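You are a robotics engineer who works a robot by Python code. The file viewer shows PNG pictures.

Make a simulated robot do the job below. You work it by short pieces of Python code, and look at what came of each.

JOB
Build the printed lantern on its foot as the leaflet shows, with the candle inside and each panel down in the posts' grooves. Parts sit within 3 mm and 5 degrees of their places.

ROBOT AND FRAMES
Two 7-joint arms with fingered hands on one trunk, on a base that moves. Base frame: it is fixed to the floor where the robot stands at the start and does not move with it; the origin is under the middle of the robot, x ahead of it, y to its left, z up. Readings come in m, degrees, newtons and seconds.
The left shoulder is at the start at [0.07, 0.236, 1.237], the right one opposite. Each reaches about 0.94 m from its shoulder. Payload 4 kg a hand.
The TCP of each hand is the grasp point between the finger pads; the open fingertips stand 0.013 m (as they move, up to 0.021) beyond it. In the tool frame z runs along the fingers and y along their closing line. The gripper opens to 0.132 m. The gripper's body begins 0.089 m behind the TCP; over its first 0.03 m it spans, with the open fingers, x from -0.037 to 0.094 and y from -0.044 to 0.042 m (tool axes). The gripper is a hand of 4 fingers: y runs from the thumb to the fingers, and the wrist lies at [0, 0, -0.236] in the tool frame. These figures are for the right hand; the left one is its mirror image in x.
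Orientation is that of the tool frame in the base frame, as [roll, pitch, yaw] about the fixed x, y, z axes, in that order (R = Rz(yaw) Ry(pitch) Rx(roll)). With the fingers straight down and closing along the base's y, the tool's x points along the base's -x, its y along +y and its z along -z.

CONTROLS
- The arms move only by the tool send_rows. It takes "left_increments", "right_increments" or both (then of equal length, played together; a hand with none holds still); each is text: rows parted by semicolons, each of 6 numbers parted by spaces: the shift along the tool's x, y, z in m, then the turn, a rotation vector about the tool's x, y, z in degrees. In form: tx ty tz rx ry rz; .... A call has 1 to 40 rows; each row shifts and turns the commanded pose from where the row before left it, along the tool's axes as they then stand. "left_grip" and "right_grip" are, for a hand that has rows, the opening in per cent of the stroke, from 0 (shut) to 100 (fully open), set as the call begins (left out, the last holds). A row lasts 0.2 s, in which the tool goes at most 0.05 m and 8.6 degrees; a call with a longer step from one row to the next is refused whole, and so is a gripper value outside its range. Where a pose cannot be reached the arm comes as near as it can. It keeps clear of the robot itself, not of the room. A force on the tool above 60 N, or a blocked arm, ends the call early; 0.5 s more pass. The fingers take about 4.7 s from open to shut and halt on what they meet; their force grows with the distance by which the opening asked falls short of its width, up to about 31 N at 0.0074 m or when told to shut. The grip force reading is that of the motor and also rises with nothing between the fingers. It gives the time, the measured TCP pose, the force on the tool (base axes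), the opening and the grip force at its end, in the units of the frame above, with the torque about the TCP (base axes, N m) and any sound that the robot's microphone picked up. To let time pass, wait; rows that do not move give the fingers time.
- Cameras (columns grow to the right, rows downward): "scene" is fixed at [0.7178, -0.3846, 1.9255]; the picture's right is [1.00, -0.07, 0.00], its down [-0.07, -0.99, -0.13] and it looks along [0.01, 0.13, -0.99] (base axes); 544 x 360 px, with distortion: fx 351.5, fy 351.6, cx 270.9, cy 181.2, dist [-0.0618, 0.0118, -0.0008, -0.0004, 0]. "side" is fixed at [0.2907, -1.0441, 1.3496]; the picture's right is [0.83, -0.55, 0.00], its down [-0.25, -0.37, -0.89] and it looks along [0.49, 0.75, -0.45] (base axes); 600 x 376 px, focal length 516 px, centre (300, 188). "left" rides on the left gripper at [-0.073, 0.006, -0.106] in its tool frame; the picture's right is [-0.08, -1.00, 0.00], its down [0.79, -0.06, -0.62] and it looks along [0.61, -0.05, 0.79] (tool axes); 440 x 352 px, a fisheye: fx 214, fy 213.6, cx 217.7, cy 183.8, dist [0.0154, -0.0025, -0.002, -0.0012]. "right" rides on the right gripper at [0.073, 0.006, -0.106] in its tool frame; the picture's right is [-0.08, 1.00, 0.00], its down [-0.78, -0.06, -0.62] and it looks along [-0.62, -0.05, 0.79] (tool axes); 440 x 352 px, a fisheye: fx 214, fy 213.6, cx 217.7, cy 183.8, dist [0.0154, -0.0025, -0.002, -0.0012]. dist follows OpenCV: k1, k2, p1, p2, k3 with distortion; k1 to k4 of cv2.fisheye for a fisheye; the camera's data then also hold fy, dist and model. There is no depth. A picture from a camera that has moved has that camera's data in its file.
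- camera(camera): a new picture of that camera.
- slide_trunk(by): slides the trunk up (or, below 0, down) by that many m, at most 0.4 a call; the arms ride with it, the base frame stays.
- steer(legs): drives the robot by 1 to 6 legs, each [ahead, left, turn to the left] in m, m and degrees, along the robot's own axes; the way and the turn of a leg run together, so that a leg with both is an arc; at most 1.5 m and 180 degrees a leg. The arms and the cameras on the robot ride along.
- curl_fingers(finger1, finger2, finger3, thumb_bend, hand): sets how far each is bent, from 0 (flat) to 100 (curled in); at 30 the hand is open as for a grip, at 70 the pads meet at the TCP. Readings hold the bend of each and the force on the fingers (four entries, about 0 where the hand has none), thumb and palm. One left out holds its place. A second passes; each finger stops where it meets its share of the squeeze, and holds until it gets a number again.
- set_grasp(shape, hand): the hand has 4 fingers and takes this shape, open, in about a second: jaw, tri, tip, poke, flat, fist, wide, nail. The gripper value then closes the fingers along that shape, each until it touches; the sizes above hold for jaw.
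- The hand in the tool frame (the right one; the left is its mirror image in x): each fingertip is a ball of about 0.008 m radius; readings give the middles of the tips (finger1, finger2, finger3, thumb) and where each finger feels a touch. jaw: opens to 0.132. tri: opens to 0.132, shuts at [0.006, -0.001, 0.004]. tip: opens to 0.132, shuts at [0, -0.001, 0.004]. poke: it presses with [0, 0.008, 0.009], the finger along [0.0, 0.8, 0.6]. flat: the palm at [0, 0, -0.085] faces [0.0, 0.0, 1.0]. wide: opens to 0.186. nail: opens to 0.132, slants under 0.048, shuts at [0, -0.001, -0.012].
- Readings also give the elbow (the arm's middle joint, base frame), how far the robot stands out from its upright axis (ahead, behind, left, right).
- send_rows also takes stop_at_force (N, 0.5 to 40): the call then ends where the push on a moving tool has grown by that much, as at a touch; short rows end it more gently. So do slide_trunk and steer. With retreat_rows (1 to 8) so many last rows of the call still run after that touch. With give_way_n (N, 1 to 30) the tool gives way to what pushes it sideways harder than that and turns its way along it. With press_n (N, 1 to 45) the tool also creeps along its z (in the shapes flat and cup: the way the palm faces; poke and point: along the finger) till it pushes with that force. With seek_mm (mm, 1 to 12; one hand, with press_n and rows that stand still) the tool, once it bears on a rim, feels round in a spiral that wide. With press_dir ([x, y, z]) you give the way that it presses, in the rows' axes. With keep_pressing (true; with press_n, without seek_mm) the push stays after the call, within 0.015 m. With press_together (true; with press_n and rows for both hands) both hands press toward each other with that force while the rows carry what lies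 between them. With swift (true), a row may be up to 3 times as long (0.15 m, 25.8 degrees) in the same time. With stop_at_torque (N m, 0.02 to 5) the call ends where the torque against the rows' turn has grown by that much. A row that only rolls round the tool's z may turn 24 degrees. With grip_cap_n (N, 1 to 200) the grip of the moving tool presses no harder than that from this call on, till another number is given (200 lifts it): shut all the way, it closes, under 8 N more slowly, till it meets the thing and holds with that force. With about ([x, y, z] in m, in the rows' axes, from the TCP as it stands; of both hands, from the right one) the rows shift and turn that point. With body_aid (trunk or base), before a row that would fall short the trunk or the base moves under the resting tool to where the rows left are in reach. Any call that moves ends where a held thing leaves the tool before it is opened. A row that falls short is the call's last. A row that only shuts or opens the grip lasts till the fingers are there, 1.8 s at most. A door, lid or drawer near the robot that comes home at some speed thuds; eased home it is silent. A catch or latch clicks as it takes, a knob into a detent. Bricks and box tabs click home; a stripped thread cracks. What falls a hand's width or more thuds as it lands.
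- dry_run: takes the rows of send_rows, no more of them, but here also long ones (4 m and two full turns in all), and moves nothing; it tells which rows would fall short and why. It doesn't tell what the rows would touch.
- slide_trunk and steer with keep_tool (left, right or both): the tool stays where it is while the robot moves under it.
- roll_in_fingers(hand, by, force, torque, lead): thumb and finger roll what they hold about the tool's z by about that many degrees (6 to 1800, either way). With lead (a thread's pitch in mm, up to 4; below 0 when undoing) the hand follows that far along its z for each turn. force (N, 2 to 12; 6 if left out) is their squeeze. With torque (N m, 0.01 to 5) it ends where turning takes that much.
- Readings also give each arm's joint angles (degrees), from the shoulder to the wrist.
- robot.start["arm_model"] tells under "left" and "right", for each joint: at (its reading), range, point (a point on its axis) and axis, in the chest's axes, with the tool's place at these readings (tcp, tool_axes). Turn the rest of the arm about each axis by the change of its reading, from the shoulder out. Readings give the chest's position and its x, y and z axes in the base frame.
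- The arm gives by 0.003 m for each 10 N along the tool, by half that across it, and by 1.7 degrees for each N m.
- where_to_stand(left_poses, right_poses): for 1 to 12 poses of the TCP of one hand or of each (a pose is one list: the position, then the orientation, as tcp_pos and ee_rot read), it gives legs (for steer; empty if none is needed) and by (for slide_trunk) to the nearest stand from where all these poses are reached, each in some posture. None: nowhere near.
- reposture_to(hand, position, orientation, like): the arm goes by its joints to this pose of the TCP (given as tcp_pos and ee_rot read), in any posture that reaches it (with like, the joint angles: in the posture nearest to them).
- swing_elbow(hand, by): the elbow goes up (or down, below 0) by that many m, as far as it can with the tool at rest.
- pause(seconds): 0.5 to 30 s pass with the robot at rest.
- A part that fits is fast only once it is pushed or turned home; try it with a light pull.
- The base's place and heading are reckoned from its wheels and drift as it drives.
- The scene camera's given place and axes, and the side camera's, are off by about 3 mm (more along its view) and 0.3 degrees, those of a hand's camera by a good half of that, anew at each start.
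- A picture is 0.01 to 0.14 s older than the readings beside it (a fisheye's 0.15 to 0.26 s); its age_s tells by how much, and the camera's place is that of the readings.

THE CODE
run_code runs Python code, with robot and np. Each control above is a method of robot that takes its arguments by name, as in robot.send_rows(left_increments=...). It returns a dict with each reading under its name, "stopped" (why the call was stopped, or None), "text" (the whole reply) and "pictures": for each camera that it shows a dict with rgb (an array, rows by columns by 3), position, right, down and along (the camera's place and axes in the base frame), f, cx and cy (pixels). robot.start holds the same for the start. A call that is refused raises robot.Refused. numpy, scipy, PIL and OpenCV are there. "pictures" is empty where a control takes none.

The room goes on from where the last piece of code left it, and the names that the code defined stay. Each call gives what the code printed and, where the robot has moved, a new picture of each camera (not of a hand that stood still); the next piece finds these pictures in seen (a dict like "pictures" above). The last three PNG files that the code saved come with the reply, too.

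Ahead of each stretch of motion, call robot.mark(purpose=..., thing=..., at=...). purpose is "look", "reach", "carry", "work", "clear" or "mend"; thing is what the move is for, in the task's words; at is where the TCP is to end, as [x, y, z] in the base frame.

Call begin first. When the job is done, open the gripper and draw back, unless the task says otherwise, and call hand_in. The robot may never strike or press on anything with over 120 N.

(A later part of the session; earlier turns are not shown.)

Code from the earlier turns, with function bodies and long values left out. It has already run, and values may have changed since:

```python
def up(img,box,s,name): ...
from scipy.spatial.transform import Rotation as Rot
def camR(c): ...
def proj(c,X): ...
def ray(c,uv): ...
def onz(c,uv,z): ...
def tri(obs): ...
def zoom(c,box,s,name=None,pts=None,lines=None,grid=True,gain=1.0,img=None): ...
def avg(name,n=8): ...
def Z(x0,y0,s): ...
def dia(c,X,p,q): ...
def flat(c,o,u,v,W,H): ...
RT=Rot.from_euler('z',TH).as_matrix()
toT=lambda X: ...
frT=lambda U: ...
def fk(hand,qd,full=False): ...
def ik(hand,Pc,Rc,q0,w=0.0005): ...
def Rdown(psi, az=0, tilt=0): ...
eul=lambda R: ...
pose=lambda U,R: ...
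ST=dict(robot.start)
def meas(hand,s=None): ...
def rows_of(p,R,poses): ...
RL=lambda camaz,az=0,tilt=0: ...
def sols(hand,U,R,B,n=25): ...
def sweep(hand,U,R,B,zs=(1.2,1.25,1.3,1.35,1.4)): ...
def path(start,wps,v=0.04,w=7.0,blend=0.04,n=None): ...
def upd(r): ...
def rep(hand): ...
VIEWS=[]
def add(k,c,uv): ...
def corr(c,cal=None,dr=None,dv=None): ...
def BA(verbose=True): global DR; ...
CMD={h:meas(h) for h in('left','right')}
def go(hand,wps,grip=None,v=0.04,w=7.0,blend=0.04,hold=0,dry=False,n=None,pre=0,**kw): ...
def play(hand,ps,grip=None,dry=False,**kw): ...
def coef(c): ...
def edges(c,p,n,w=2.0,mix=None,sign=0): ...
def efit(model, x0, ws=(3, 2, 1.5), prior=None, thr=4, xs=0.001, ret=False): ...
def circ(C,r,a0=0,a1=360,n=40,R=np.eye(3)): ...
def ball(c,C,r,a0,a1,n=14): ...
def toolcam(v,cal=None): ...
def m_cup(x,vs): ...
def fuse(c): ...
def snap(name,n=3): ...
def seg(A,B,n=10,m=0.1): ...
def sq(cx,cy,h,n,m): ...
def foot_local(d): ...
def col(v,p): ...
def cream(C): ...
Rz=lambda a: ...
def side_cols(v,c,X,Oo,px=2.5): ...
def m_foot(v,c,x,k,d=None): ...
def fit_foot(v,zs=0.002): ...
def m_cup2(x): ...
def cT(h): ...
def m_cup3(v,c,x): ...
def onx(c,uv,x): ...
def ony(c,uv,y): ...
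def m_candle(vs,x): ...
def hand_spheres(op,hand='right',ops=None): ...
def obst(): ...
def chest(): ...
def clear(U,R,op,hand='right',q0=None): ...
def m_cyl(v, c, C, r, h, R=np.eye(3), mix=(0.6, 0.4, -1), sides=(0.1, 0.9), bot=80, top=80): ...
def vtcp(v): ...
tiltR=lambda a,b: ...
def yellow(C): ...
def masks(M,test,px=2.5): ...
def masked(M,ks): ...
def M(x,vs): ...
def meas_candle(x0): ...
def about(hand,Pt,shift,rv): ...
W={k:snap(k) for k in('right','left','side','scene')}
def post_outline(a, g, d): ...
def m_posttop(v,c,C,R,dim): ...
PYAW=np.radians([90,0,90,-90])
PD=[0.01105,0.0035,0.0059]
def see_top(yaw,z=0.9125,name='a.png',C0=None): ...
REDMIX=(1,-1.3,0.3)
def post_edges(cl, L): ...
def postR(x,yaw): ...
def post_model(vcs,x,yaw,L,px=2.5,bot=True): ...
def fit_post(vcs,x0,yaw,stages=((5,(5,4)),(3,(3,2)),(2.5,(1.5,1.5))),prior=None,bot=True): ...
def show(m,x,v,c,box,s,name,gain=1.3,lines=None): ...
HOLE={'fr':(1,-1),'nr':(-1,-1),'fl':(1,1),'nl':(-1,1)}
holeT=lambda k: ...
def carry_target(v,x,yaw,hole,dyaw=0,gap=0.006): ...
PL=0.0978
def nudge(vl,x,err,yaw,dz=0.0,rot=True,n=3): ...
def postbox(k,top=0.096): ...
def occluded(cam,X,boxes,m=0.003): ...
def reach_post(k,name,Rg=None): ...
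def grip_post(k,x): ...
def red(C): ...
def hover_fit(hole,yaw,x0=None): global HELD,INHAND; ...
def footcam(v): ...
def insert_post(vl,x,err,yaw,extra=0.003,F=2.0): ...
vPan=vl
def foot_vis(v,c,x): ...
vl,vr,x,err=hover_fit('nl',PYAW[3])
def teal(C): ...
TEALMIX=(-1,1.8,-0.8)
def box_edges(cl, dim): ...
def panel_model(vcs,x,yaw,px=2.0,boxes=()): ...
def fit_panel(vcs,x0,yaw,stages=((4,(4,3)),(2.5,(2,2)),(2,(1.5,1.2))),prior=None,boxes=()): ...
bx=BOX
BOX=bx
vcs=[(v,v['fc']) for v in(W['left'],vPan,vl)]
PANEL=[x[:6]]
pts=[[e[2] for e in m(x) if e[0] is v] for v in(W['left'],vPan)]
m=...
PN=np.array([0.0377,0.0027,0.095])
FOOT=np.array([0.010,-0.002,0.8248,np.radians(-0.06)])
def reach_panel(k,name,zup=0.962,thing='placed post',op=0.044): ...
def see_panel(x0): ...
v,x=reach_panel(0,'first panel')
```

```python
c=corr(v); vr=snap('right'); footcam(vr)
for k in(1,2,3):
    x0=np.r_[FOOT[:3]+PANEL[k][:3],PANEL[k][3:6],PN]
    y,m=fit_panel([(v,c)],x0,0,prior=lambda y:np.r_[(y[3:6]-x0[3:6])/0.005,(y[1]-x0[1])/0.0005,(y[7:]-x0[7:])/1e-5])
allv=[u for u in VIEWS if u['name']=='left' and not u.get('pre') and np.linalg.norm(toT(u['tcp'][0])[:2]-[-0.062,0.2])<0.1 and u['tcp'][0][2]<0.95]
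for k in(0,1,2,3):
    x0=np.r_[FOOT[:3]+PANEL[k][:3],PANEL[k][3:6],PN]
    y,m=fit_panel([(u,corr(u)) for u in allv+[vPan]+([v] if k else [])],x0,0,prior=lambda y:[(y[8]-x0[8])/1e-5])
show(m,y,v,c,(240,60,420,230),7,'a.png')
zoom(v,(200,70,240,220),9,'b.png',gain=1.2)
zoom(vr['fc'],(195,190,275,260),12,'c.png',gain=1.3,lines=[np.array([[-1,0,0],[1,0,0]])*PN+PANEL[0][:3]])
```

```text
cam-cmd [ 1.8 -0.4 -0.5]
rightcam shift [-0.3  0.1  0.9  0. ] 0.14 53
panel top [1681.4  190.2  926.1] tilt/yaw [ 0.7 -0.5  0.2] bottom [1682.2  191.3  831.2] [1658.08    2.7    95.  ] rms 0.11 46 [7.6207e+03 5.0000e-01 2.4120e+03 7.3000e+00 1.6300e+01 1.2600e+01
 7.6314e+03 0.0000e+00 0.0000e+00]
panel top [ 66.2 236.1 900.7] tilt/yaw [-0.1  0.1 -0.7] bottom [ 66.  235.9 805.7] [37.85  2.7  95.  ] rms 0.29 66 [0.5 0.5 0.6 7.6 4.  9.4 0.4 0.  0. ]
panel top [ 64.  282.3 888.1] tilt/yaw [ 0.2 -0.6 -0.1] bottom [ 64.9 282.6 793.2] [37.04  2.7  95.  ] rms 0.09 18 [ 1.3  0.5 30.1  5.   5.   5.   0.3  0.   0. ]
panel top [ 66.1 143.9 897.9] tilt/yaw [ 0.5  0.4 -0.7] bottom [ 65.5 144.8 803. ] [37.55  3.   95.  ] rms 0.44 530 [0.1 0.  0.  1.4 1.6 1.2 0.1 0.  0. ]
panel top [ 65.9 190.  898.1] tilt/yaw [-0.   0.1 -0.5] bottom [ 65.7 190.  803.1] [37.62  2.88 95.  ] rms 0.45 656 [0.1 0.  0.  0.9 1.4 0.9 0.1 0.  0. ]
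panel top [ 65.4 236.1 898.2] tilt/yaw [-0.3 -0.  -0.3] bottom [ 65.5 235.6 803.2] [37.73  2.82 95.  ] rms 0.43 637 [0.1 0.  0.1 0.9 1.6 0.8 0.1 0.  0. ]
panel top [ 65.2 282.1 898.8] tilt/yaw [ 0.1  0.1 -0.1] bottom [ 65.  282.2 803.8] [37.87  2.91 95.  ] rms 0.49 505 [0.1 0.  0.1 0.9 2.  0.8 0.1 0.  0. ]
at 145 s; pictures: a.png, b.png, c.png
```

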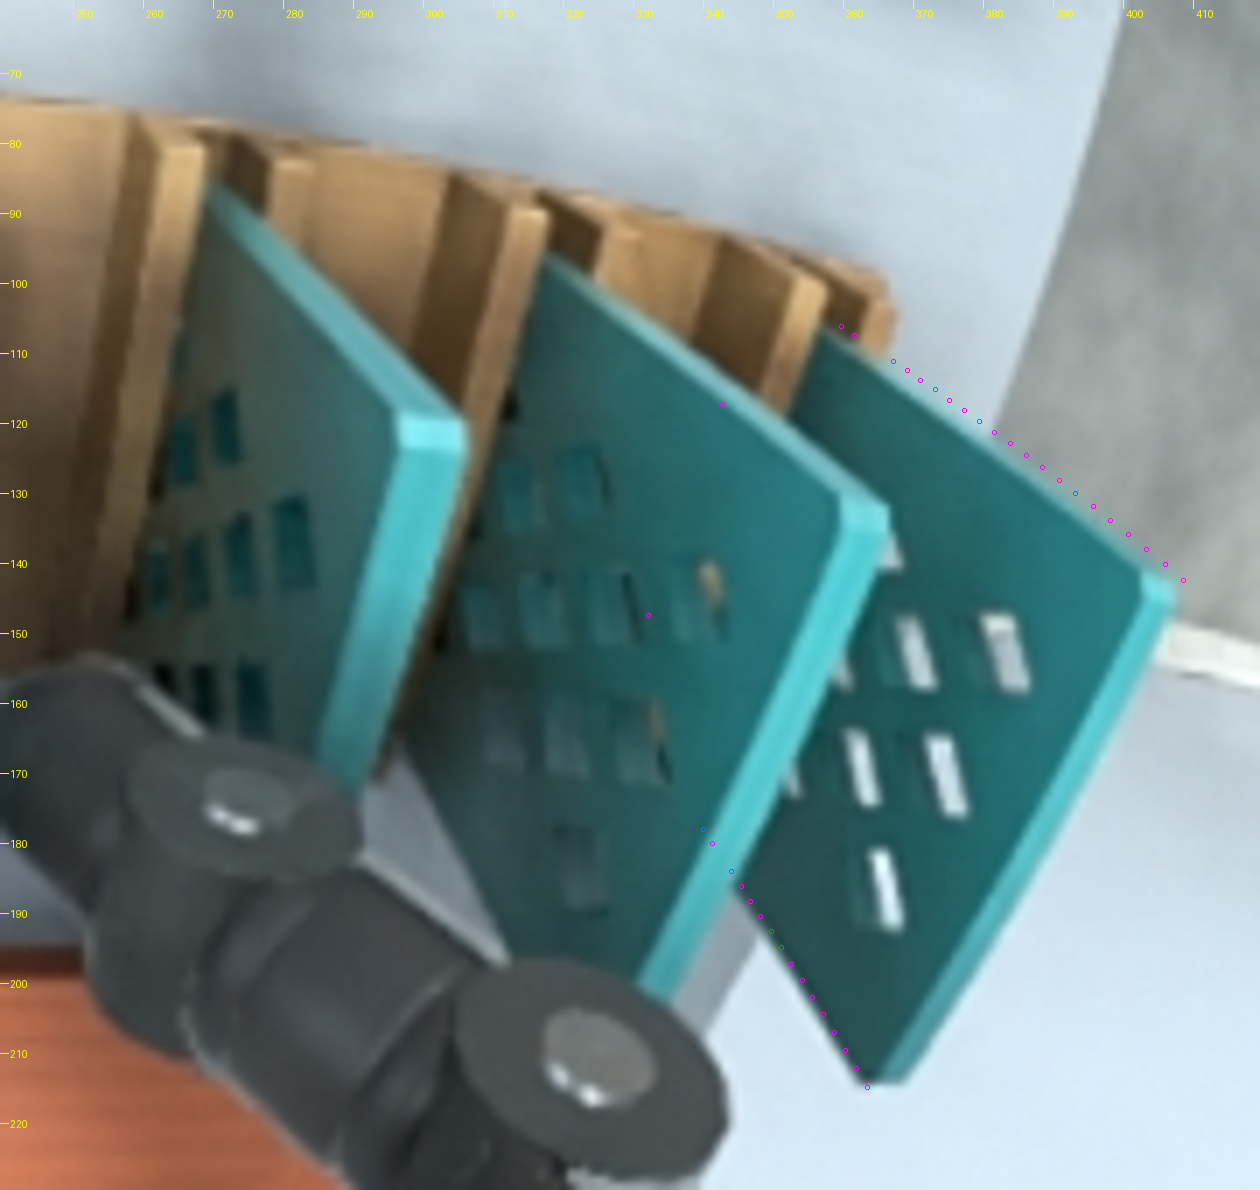

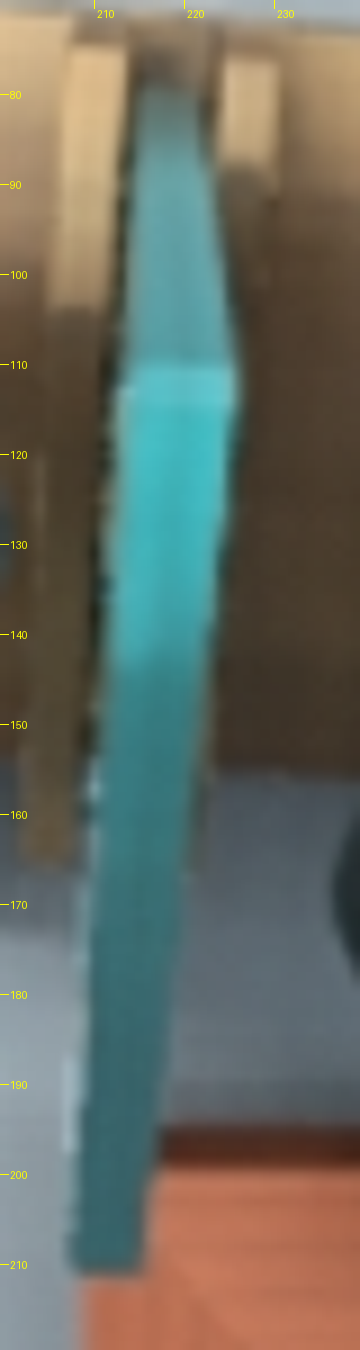

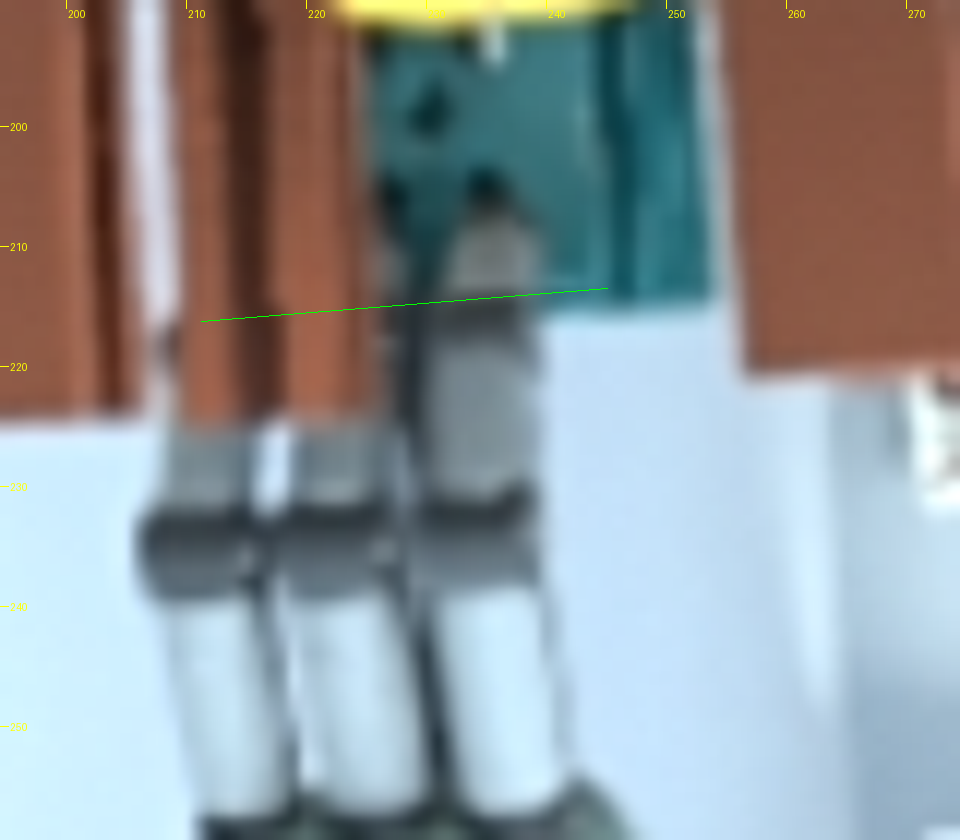

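```python
go('left',[(cT('left')+[0.0005,-0.0028,-0.003],CMD['left'][1])],n=2)
go('left',[],hold=1,grip=0,grip_cap_n=15)
v,x=see_panel([0.0655,0.1436,0.8975,0,0,0])
```

```text
left T [0.0643 0.1428 0.8929] psi 359.9 z [ 0.005  0.003 -1.   ] F [0.1, 0.3, 0.6] w 0.0244 g 0.1 ff [0.1, 0.1, 0.0, 0.1, 0.1, 0.0]
  tips [[-0.023, 0.0195, 0.0052], [0.0001, 0.0204, 0.0055], [0.0231, 0.0201, 0.005], [0.0002, -0.0204, 0.0027]] bend [63.0, 63.0, 63.0, 63.0]
  q [104.4, 26.4, -115.4, 102.0, -68.9, 8.2, 66.2] elbow [-0.1   0.36  1.3 ] stopped None t 145.6
  meas-cmd [-1.2  1.6  0.6] rot [ 0.2  -0.3   0.25]
left T [0.0643 0.1428 0.893 ] psi 359.9 z [ 0.005  0.003 -1.   ] F [0.1, -0.5, 0.3] w 0.0018 g 15.2 ff [4.2, 5.9, 3.7, 0.0, 13.7, 0.0]
  tips [[-0.023, 0.008, 0.0043], [-0.0004, 0.0082, 0.0057], [0.0232, 0.0083, 0.0051], [0.001, -0.0099, 0.0026]] bend [70.0, 70.0, 70.0, 69.0]
  q [104.4, 26.4, -115.4, 102.0, -68.9, 8.2, 66.2] elbow [-0.1   0.36  1.3 ] stopped None t 147.5
  extra {'left_mean force': [-0.11, -0.1, 0.19], 'left_touch': [[-0.0227, 0.002, 0.0047], [0.0006, 0.0027, 0.0045], [0.0229, 0.0026, 0.0044], [-0.0001, -0.0037, 0.0028]], 'right_mean force': [0.1, 0.12, -0.19]}
  meas-cmd [-1.2  1.6  0.7] rot [ 0.2  -0.3   0.25]
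  cam-cmd [-0.9  1.5  0.1]
panel top [ 67.6 143.5 897.9] tilt/yaw [ 1.5 -1.3 -0.3] bottom [ 69.7 146.  802.9] [] rms 0.41 100 [ 0.7  0.1  0.8  1.2 15.   2. ]
in tool [ 2.8 -0.5 -4.9]
at 148 s; pictures: scene, left, side, a.png
```

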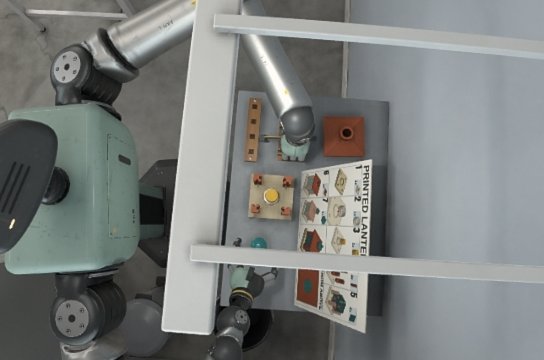

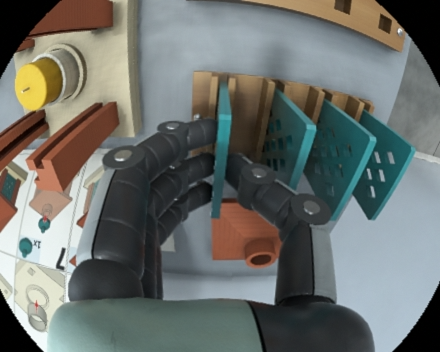

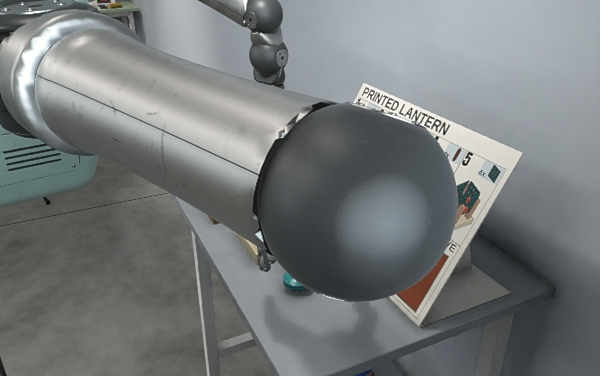

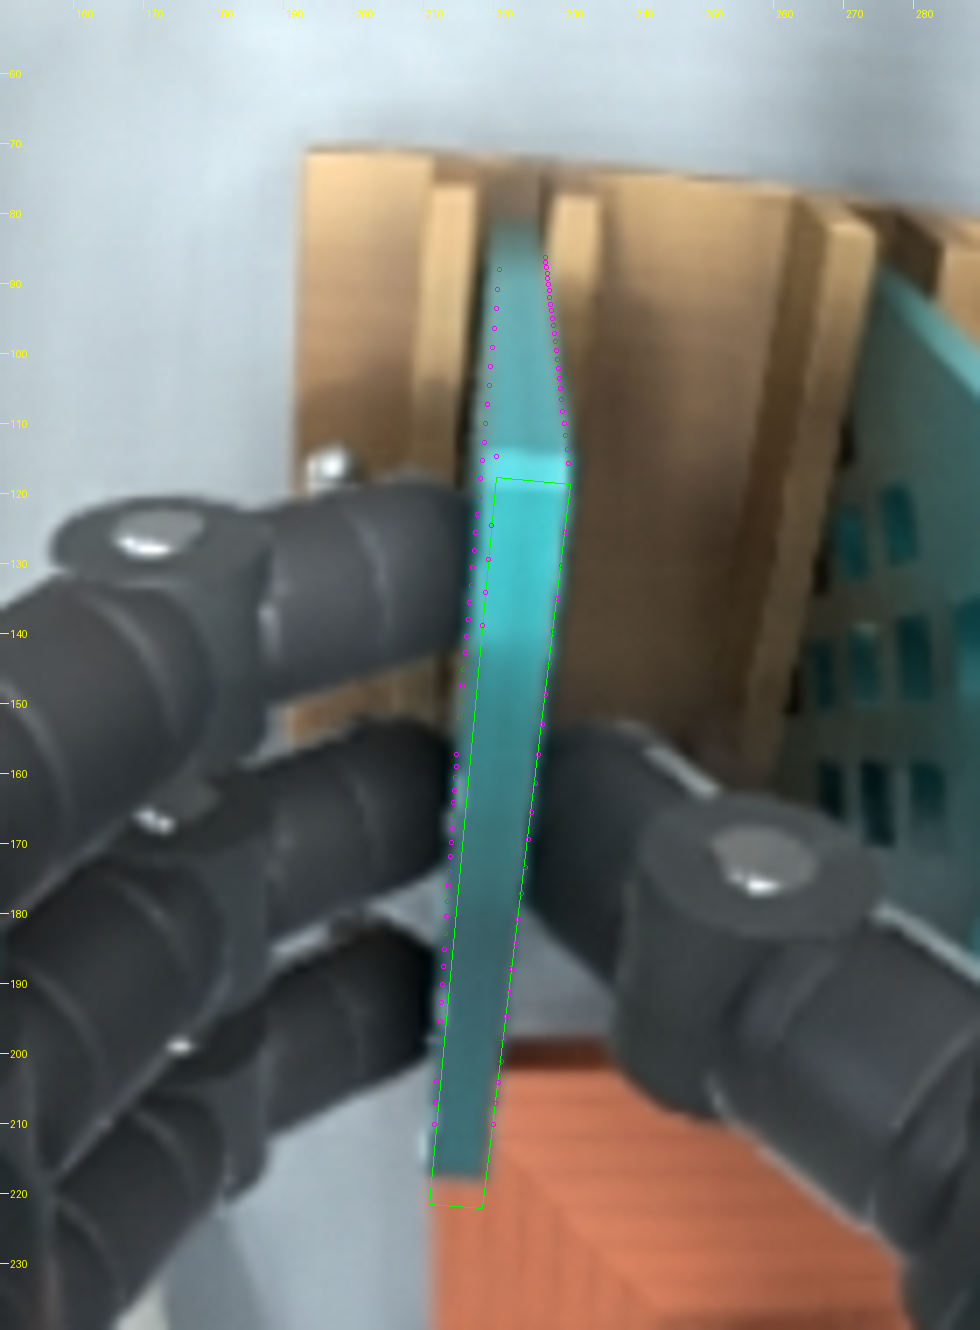

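```python
SIDE={'right':(0,-1),'left':(0,1),'far':(1,0),'near':(-1,0)}
sideT=lambda s:FOOT[:3]+np.array(list(SIDE[s])+[0])*0.044
robot.mark(purpose='carry',thing='first panel',at=[float(t) for t in frT(sideT('right')+[0,0,0.091])])
u0=cT('left'); R0=CMD['left'][1]; Rh=RT@tiltR(np.radians(-2),0)@RT.T@RL(179.8); uh=sideT('right')+[0,-0.001,0.096+0.091+0.010]
go('left',[([u0[0],u0[1],1.033],R0),([uh[0],uh[1],1.035],Rh),(uh,Rh)],v=0.024,blend=0.045)
vl,vr=snap('left'),snap('right'); cl,cr=footcam(vl),footcam(vr)
zoom(vl,(170,50,330,230),7,'a.png',gain=1.2); zoom(vr,(170,190,300,320),8,'b.png',gain=1.1)
```

```text
left T [ 0.01   -0.0465  1.0215] psi 360.0 z [-0.    -0.035 -0.999] F [0.4, -0.1, -1.7] w 0.0016 g 14.8 ff [3.9, 5.8, 3.7, 0.0, 13.5, 0.1]
  tips [[-0.023, 0.008, 0.0043], [-0.0004, 0.0082, 0.0057], [0.0232, 0.0083, 0.0051], [-0.0002, -0.0106, 0.0023]] bend [70.0, 70.0, 70.0, 69.0]
  q [118.7, 5.9, -104.2, 104.4, -69.6, 24.5, 91.8] elbow [-0.09  0.24  1.39] stopped None t 151.4
  extra {'left_touch': [[-0.0228, 0.0024, 0.0052], [-0.0001, 0.0018, 0.0044], [0.0231, 0.0019, 0.0051], [0.0003, -0.0041, 0.0042]]}
  meas-cmd [-0.   0.5 -0.3] rot [-0.    0.01  0.2 ]
  cam-cmd [ 0.5  0.5 -0.4]
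  cam-cmd [ 1.9 -0.4 -0.6]
foot [ 0.0104 -0.0027  0.8239] yaw -0.04 rms 0.19 69 [0.1  0.1  0.31 1.87]
rightcam shift [-0.3  0.1  0.9 -0. ] 0.17 47
at 151 s; pictures: scene, left, side, a.png, b.png
```

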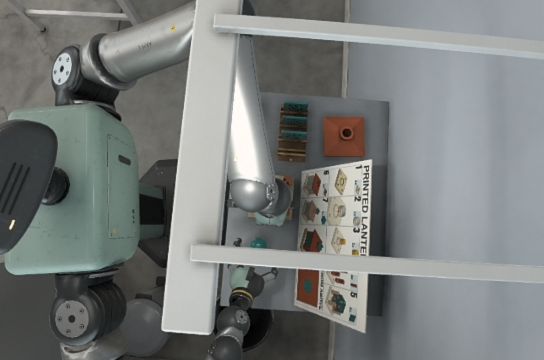

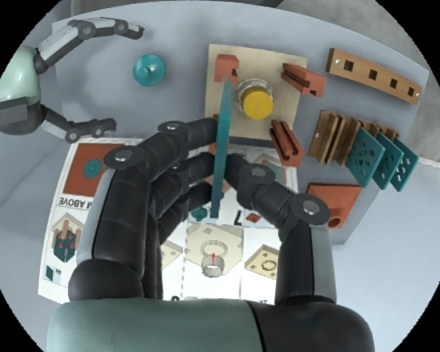

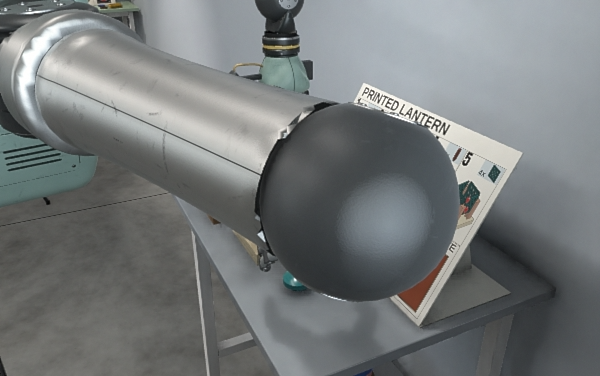

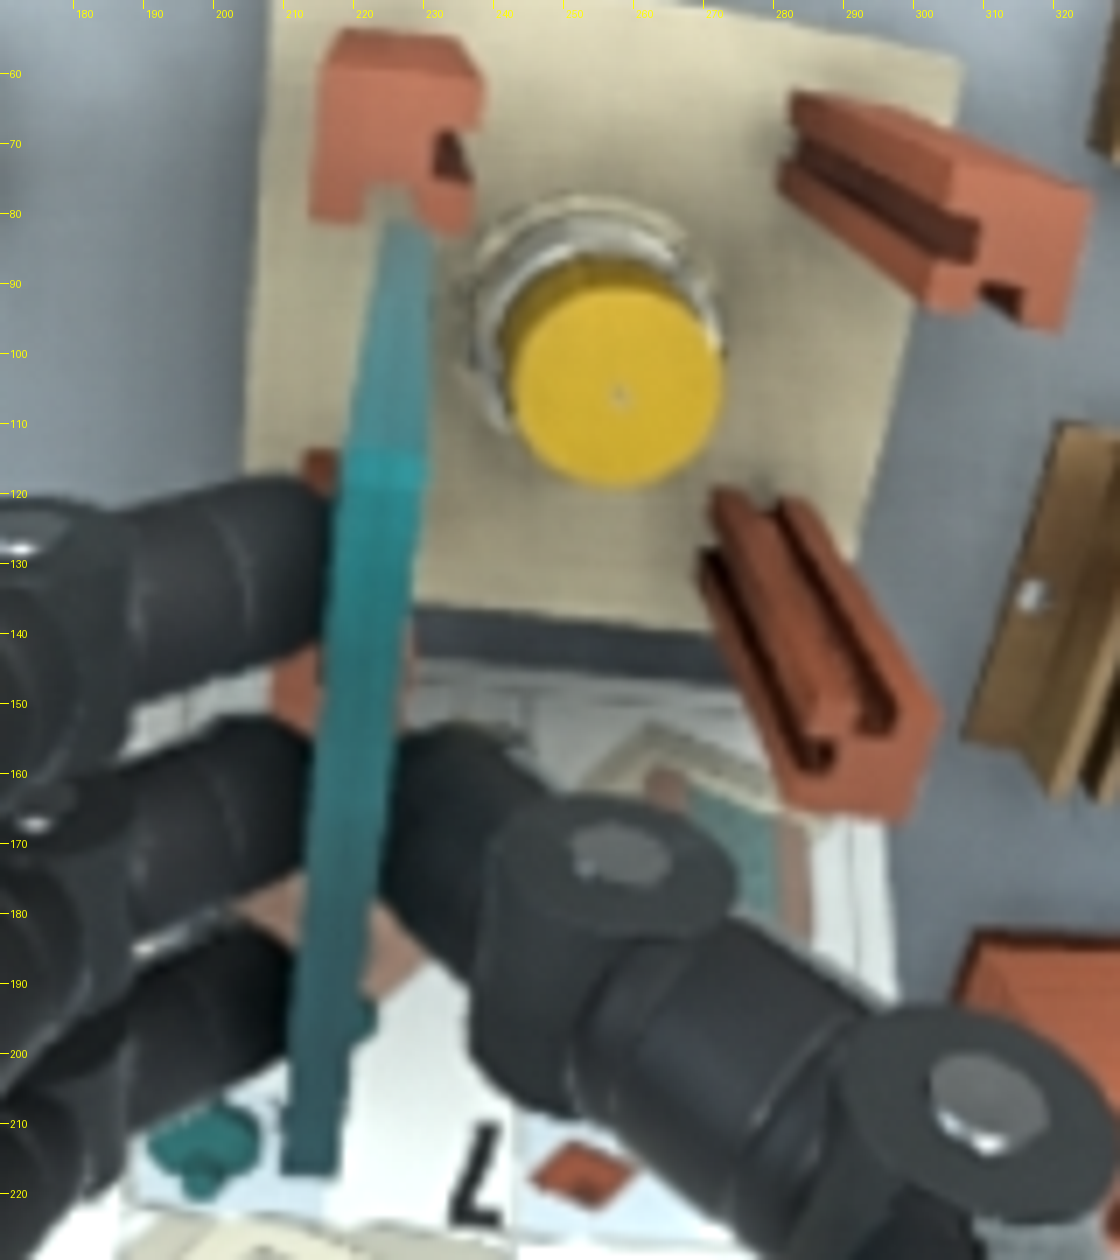

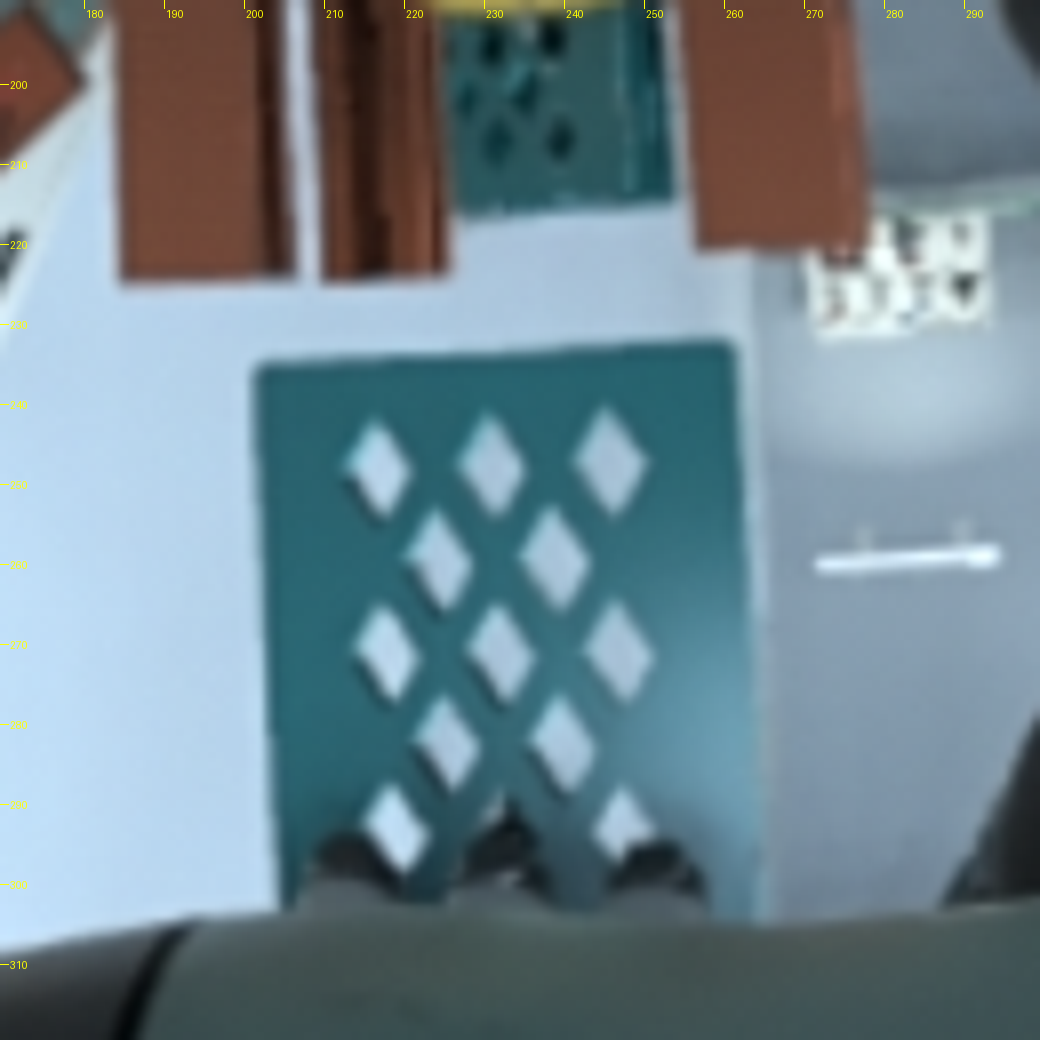

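```python
PY={'fr':np.pi/2,'nr':0.0,'fl':np.pi,'nl':-np.pi/2}; PP={}
def fit_placed(k,vs):
    h=np.array(HOLE[k])*0.044; x0=PP.get(k,np.array([h[0],h[1],0.096,0,0,0]))
    print(k,end=' '); x,m=fit_post([(u,u['fc']) for u in vs],x0,PY[k],stages=((3,(2.5,2)),(2.5,(1.5,1.2))),prior=lambda x:np.r_[x[3:5]/0.0005,(x[2]-0.096)/0.0002],bot=False); return x,m
for k in('nr','nl','fl'): PP[k],m=fit_placed(k,[vl])
PP['fr'],m=fit_placed('fr',[vPan]); fit_placed('nr',[vPan])
_pm=panel_model
def panel_model(vcs,x,yaw,px=2.0,boxes=()):
    base=_pm(vcs,x,yaw,px,boxes)
    def model(y):
        out=base(y); R=postR(y,yaw); d=y[6:9] if len(y)>6 else PN; ch=0.002
        for v,c in vcs:
            if v['name']=='left' and v.get('held'):
                for (px_,pz,o,opt) in((-d[0],-ch,[0,0,-1],dict(w=2.5)),(d[0]-ch,0,[1,0,0],dict(mix=(-1,1,0),sign=-1)),(-d[0],-d[2]+ch,[0,0,-1],dict(mix=(-1,.4,.6),sign=-1))):
                    X,T=seg([px_,-0.0012,pz],[px_,0.0012,pz],6,0); out.append((v,c,X@R.T+y[:3],T@R.T,dict(opt,out=R@o,thr=2)))
        return out
    return model
vl['held']=True
x,m=fit_panel([(vl,cl),(vr,cr)],[0.001,-0.0435,0.202,0.02,0,0,0.0375,0.0026,0.094],0)
show(m,x,vl,cl,(190,50,260,230),7,'a.png',lines=[np.c_[post_outline(*PD)[list(range(12))+[0]],np.zeros(13)]@postR(PP[k],PY[k]).T+PP[k][:3] for k in('nr','fr')]); show(m,x,vr,cr,(170,190,300,320),7,'b.png',gain=1.1)
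```

```text
nr post top [-44.1 -43.5  95.7] tilt/yaw [-0.  -0.  -0.1] L 97.8 shoulder [-44.1 -43.5  -2.1] rms 0.26 101 [0.1 0.1 0.4 0.5 0.7 7. ]
nl post top [-44.2  44.7  95.9] tilt/yaw [0.  0.  0.6] L 97.8 shoulder [-44.2  44.7  -1.9] rms 0.16 136 [0.1 0.1 0.2 0.5 0.5 5.4]
fl post top [43.6 43.3 95.9] tilt/yaw [ 0.   0.  -0.9] L 97.8 shoulder [43.6 43.3 -1.9] rms 0.19 156 [0.1 0.1 0.2 0.5 0.5 9.1]
fr post top [ 45.4 -45.   95.6] tilt/yaw [-0.   0.   0.1] L 97.8 shoulder [ 45.4 -45.1  -2.2] rms 0.16 168 [0.2 0.2 0.2 0.8 0.5 4.8]
nr post top [-44.5 -43.8  95.8] tilt/yaw [-0.   0.  -0.6] L 97.8 shoulder [-44.6 -43.8  -2. ] rms 0.23 117 [0.  0.2 0.2 0.5 0.9 3.9]
panel top [  0.9 -44.  202.5] tilt/yaw [ 1.6  0.1 -0.5] bottom [  0.8 -41.3 107.5] [37.64  2.92 92.68] rms 0.26 185 [0.1 0.  0.2 1.3 1.6 1.6 0.1 0.  0.2]
at 151 s; pictures: a.png, b.png
```

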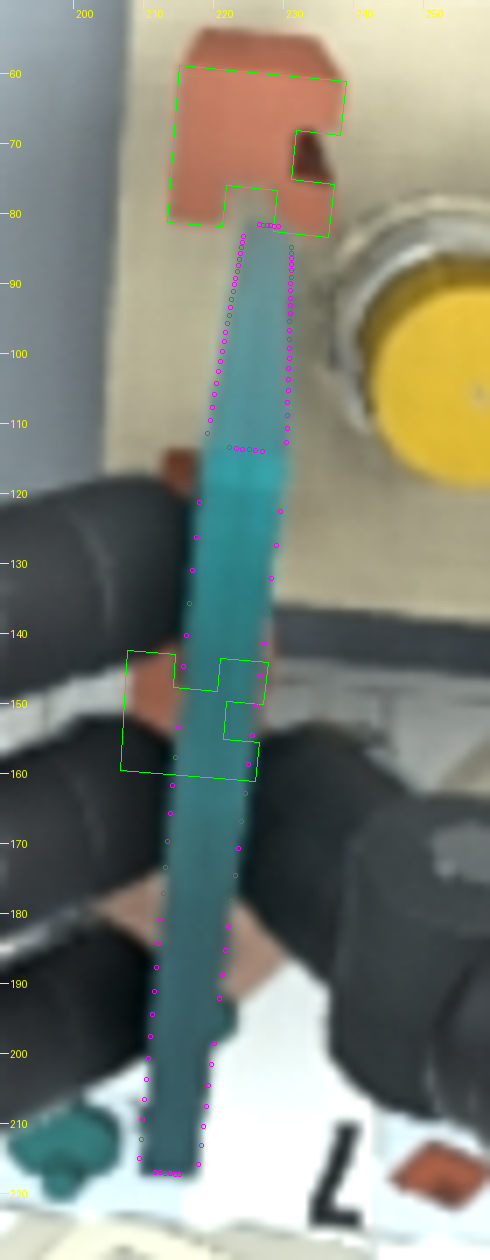

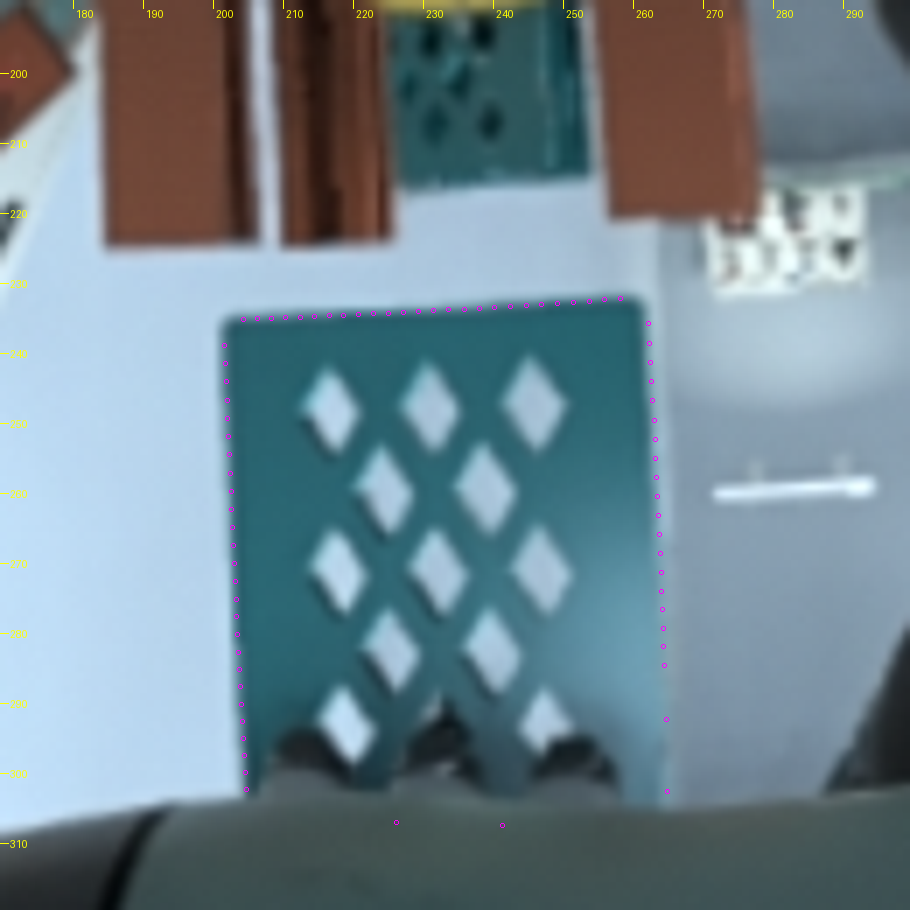

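```python
PN=x[6:9].copy(); x=x[:6]; PP['fr'][:2]=[0.0451,-0.0447]
PAIR={'right':('nr','fr'),'left':('nl','fl'),'far':('fl','fr'),'near':('nl','nr')}
SYAW={'right':0.0,'left':0.0,'far':-np.pi/2,'near':-np.pi/2}
def slot(s):
    a,b=[PP[k][:3] for k in PAIR[s]]; d=b-a; return (a+b)/2,(np.arctan2(d[1],d[0])-SYAW[s])*88/74
def perr(x,s):
    C,yw=slot(s); R=postR(x,SYAW[s]); e=x[:3]-PN[2]*R[:,2]-C; rv=x[3:6]-[0,0,yw]
    print('BOTTOM - slot',(e*1e3).round(1),'rot',np.degrees(rv).round(1)); return e,rv
def pnudge(vl,x,s,dz,n=4,rot=True):
    e,rv=perr(x,s); R=postR(x,SYAW[s]); pb=vl['foot'][:3]+x[:3]-PN[2]*R[:,2]+(cT('left')-vtcp(vl)[0])
    u1,R1=about('left',pb,np.array([-e[0],-e[1],dz-e[2]]),-rv*(np.abs(rv)>0.005)*rot)
    play('left',path(CMD['left'],[(frT(u1),R1)],n=n))
def inhand(vl,x,yaw):
    pt,Rt=vtcp(vl); F=Rz(vl['foot'][3]); return (vl['foot'][:3]+F@x[:3]-pt)@Rt,Rt.T@F@postR(x,yaw)
def panel_fit(s,useR=True,posts=True):
    global PIN
    vl,vr=snap('left'),snap('right'); cl,cr=footcam(vl),footcam(vr); vl['held']=True
    pt,Rt=vtcp(vl); F=Rz(vl['foot'][3]); x0=np.r_[F.T@(pt+Rt@PIN[0]-vl['foot'][:3]),Rot.from_matrix(F.T@Rt@PIN[1]@Rz(SYAW[s]).T).as_rotvec()]
    x,m=fit_panel([(vl,cl)],x0,SYAW[s],stages=((6,(6,4)),(4,(3,3)),(2.5,(2,2)),(2,(1.5,1.2))))
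    if useR: x,m=fit_panel([(vl,cl),(vr,cr)],x,SYAW[s],boxes=[b for b in BOX if useR=='occ'])
    if posts: k=PAIR[s][0]; PP[k],_=fit_placed(k,[vl])
    PIN=inhand(vl,x,SYAW[s]); print('in hand',(PIN[0]*1e3).round(1))
    show(m,x,vl,cl,(180,40,280,230),6,'a.png',lines=[np.c_[post_outline(*PD)[list(range(12))+[0]],np.zeros(13)]@postR(PP[k],PY[k]).T+PP[k][:3] for k in PAIR[s]])
    zoom(cr,(165,130,305,320),5,'b.png',pts=np.vstack([e[2] for e in m(x)]) if useR else None)
    return (vl,x)+perr(x,s)
PIN=inhand(vl,x,0)
pnudge(vl,x,'right',0.0025)
vl,x,e,rv=panel_fit('right')
```

```text
BOTTOM - slot [ 0.3  2.7 14.2] rot [1.6 0.1 0.5]
left T [ 0.0101 -0.0465  1.0094] psi 359.5 z [ 0.001 -0.061 -0.998] F [0.3, 0.2, -1.0] w 0.0016 g 15.3 ff [3.8, 5.8, 3.7, 0.1, 13.4, 0.0]
  tips [[-0.023, 0.008, 0.0043], [-0.0004, 0.0082, 0.0057], [0.0232, 0.0083, 0.0051], [-0.0002, -0.0106, 0.0023]] bend [70.0, 70.0, 70.0, 69.0]
  q [117.8, 6.8, -105.4, 105.4, -67.2, 23.2, 91.8] elbow [-0.09  0.24  1.39] stopped None t 152.5
  extra {'left_touch': [[-0.0232, 0.0015, 0.0049], [0.0006, 0.0024, 0.0052], [0.0224, 0.0023, 0.005], [0.0001, -0.0043, 0.0044]]}
  meas-cmd [ 0.4  0.8 -0.7] rot [ 0.1  -0.08  0.16]
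  cam-cmd [ 0.5  0.6 -0.4]
  cam-cmd [ 1.9 -0.4 -0.6]
foot [ 0.0114 -0.004   0.8227] yaw -0.11 rms 0.21 68 [0.09 0.1  0.31 1.96]
rightcam shift [-0.   0.1  0.9 -0. ] 0.16 46
panel top [ -0.7 -42.5 192.9] tilt/yaw [-0.1  1.1 -1. ] bottom [ -2.4 -42.6 100.2] [] rms 0.35 105 [0.1 0.  0.2 1.6 1.5 1.6]
panel top [  0.3 -42.5 190.8] tilt/yaw [-0.1  0.  -0.9] bottom [  0.2 -42.6  98.1] [] rms 0.31 180 [0.1 0.  0.1 1.4 1.5 1.5]
nr post top [-44.1 -42.7  95.8] tilt/yaw [-0.2 -0.   0.5] L 97.8 shoulder [-44.1 -43.1  -2. ] rms 0.22 100 [0.1 0.1 0.3 1.9 0.6 7.5]
in hand [ 1.4  0.3 -3.8]
BOTTOM - slot [-0.3  1.1  2.4] rot [-0.1  0.   0.6]
at 153 s; pictures: scene, left, side, a.png, b.png
```

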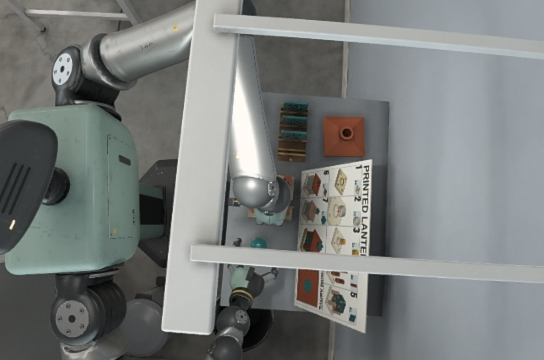

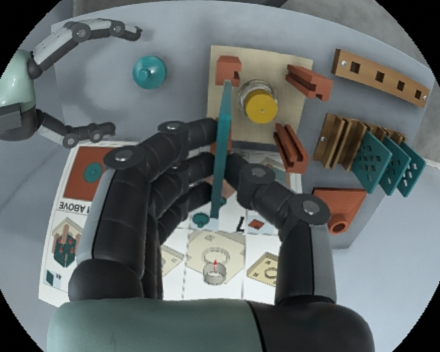

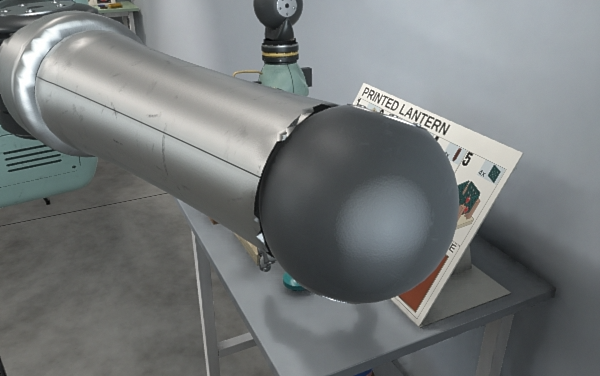

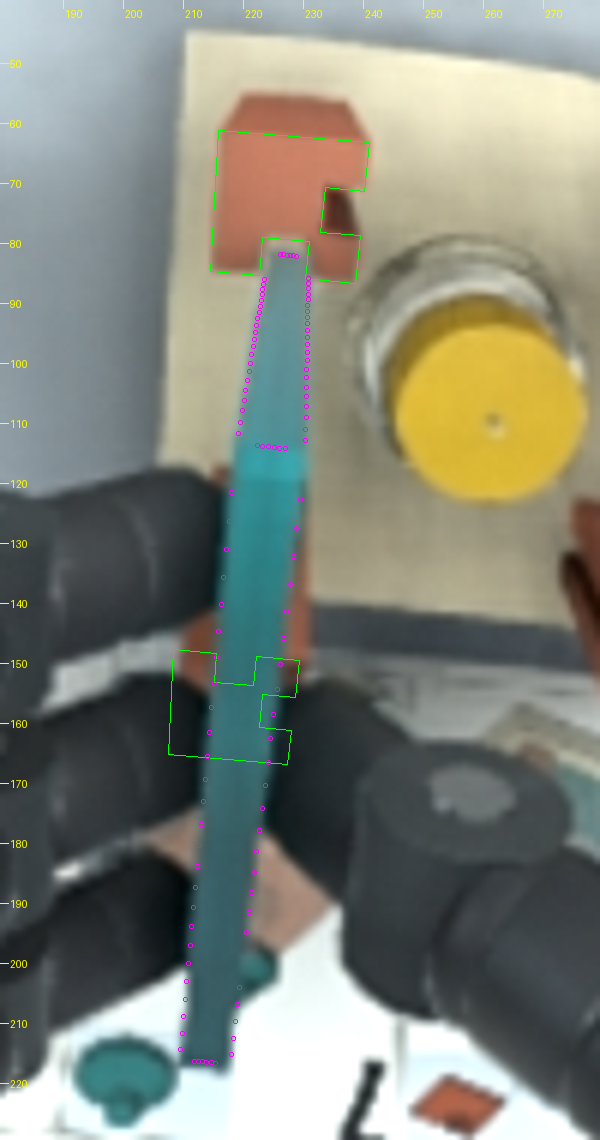

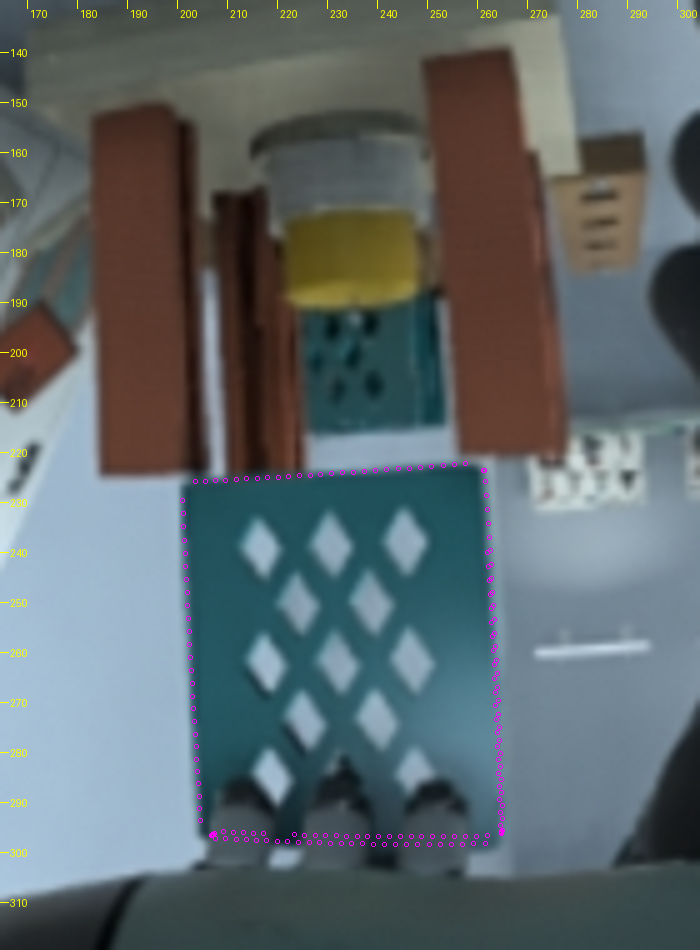

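```python
def fit_far(k,vl,s):
    x0=PP[k].copy(); c=vl['fc']; lat=1 if s in('right','left') else 0; x=x0.copy(); R=postR(x0,PY[k])
    for px,ws in((4,(4,3)),(2.5,(1.5,1.2))):
        m0=post_model([(vl,c)],x,PY[k],PL,px,False)
        def m(y):
            z=x0.copy(); z[lat]=y[0]; return [e for e in m0(z) if e[4].get('mix')==REDMIX]
        if not m([x[lat]]): print('far post not seen'); return x0
        y,i=efit(m,[x[lat]],ws=ws); x[lat]=y[0]
    print(k,'lateral %.1f -> %.1f'%(x0[lat]*1e3,x[lat]*1e3),'rms %.2f'%i['rms'],[len(e[2]) for e in m(y)]); return x
PP['fr']=fit_far('fr',vl,'right'); e,rv=perr(x,'right')
R=postR(x,0)
zoom(vl['fc'],(195,50,255,170),11,'a.png',gain=1.4,lines=[np.c_[post_outline(*PD)[list(range(12))+[0]],np.zeros(13)]@postR(PP[k],PY[k]).T+PP[k][:3] for k in PAIR['right']]+[(np.array([[-1,-1,-1],[1,-1,-1],[1,1,-1],[-1,1,-1],[-1,-1,-1]])*PN)@R.T+x[:3]])
```

```text
fr lateral -44.7 -> -42.9 rms 0.08 [6, 3]
BOTTOM - slot [-0.3  0.2  2.4] rot [-0.1  0.  -0.7]
at 153 s; pictures: a.png
```

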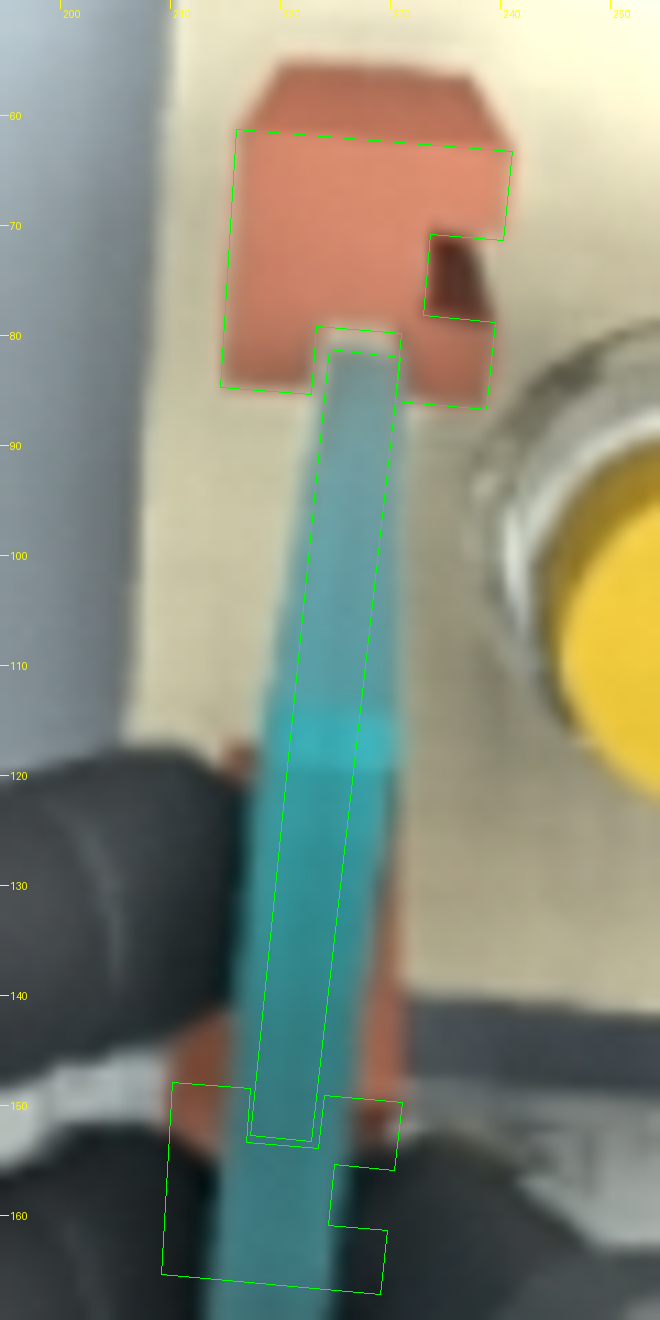

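```python
def insert_panel(vl,x,s,e,rv,F=2.5,extra=0.003):
    R=postR(x,SYAW[s]); pb=vl['foot'][:3]+x[:3]-PN[2]*R[:,2]+(cT('left')-vtcp(vl)[0]); tot=e[2]+0.096+extra
    zs=[0,0,0.001,0.0025,0.0045,0.007,0.010]+list(np.linspace(0.0145,tot-0.009,17))+[tot-0.006,tot-0.004,tot-0.002,tot]; ps=[]
    for j,z in enumerate(zs):
        a=min(1,(j+1)/2); u1,R1=about('left',pb,np.array([-e[0]*a,-e[1]*a,-z]),-np.asarray(rv)*a); ps.append((frT(u1),R1))
    z0=ST['left_tcp_pos'][2]; r=play('left',ps,stop_at_force=F); d=z0-ST['left_tcp_pos'][2]; print('went down %.1f of %.1f mm'%(d*1e3,(e[2]+0.096)*1e3))
    vl,vr=snap('left'),snap('right'); zoom(vl,(130,30,380,250),5,'a.png',gain=1.3); zoom(vr,(165,120,305,300),5,'b.png',gain=1.2); return vl,vr,d
vl2,vr2,d=insert_panel(vl,x,'right',[-0.0003,0.0003,e[2]],[0,0,np.radians(-0.5)])
```

```text
left T [ 0.0103 -0.0465  0.9126] psi 0.1 z [ 0.002 -0.058 -0.998] F [0.5, -0.7, 0.0] w 0.0019 g 15.0 ff [3.8, 6.9, 3.7, 0.0, 14.7, 0.0]
  tips [[-0.023, 0.008, 0.0043], [-0.0004, 0.0082, 0.0057], [0.0232, 0.0083, 0.0051], [-0.0002, -0.0106, 0.0023]] bend [70.0, 70.0, 70.0, 69.0]
  q [107.9, 4.3, -111.9, 103.9, -62.4, 12.3, 91.5] elbow [-0.06  0.23  1.33] stopped stopped in row 27 (left hand): the force on the tool changed by as much as was asked; the commanded pose now lies on the row's line, as far along as the tool got t 158.5
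  extra {'left_touch': [[-0.0227, 0.0031, 0.0051], [0.0001, 0.0023, 0.0049], [0.0233, 0.0017, 0.0051], [0.0007, -0.0041, 0.0046]], 'stopped in row 27 (left hand)': "the force on the tool changed by as much as was asked; the commanded pose now lies on the row's line, as far along as the tool got"}
  meas-cmd [0.3 1.  3.9] rot [ 0.3  -0.08  0.26]
  CMD reset
went down 96.8 of 98.4 mm
  cam-cmd [ 1.6 -2.3  0.6]
  cam-cmd [ 1.8 -0.5 -0.7]
at 158 s; pictures: scene, left, side, a.png, b.png
```

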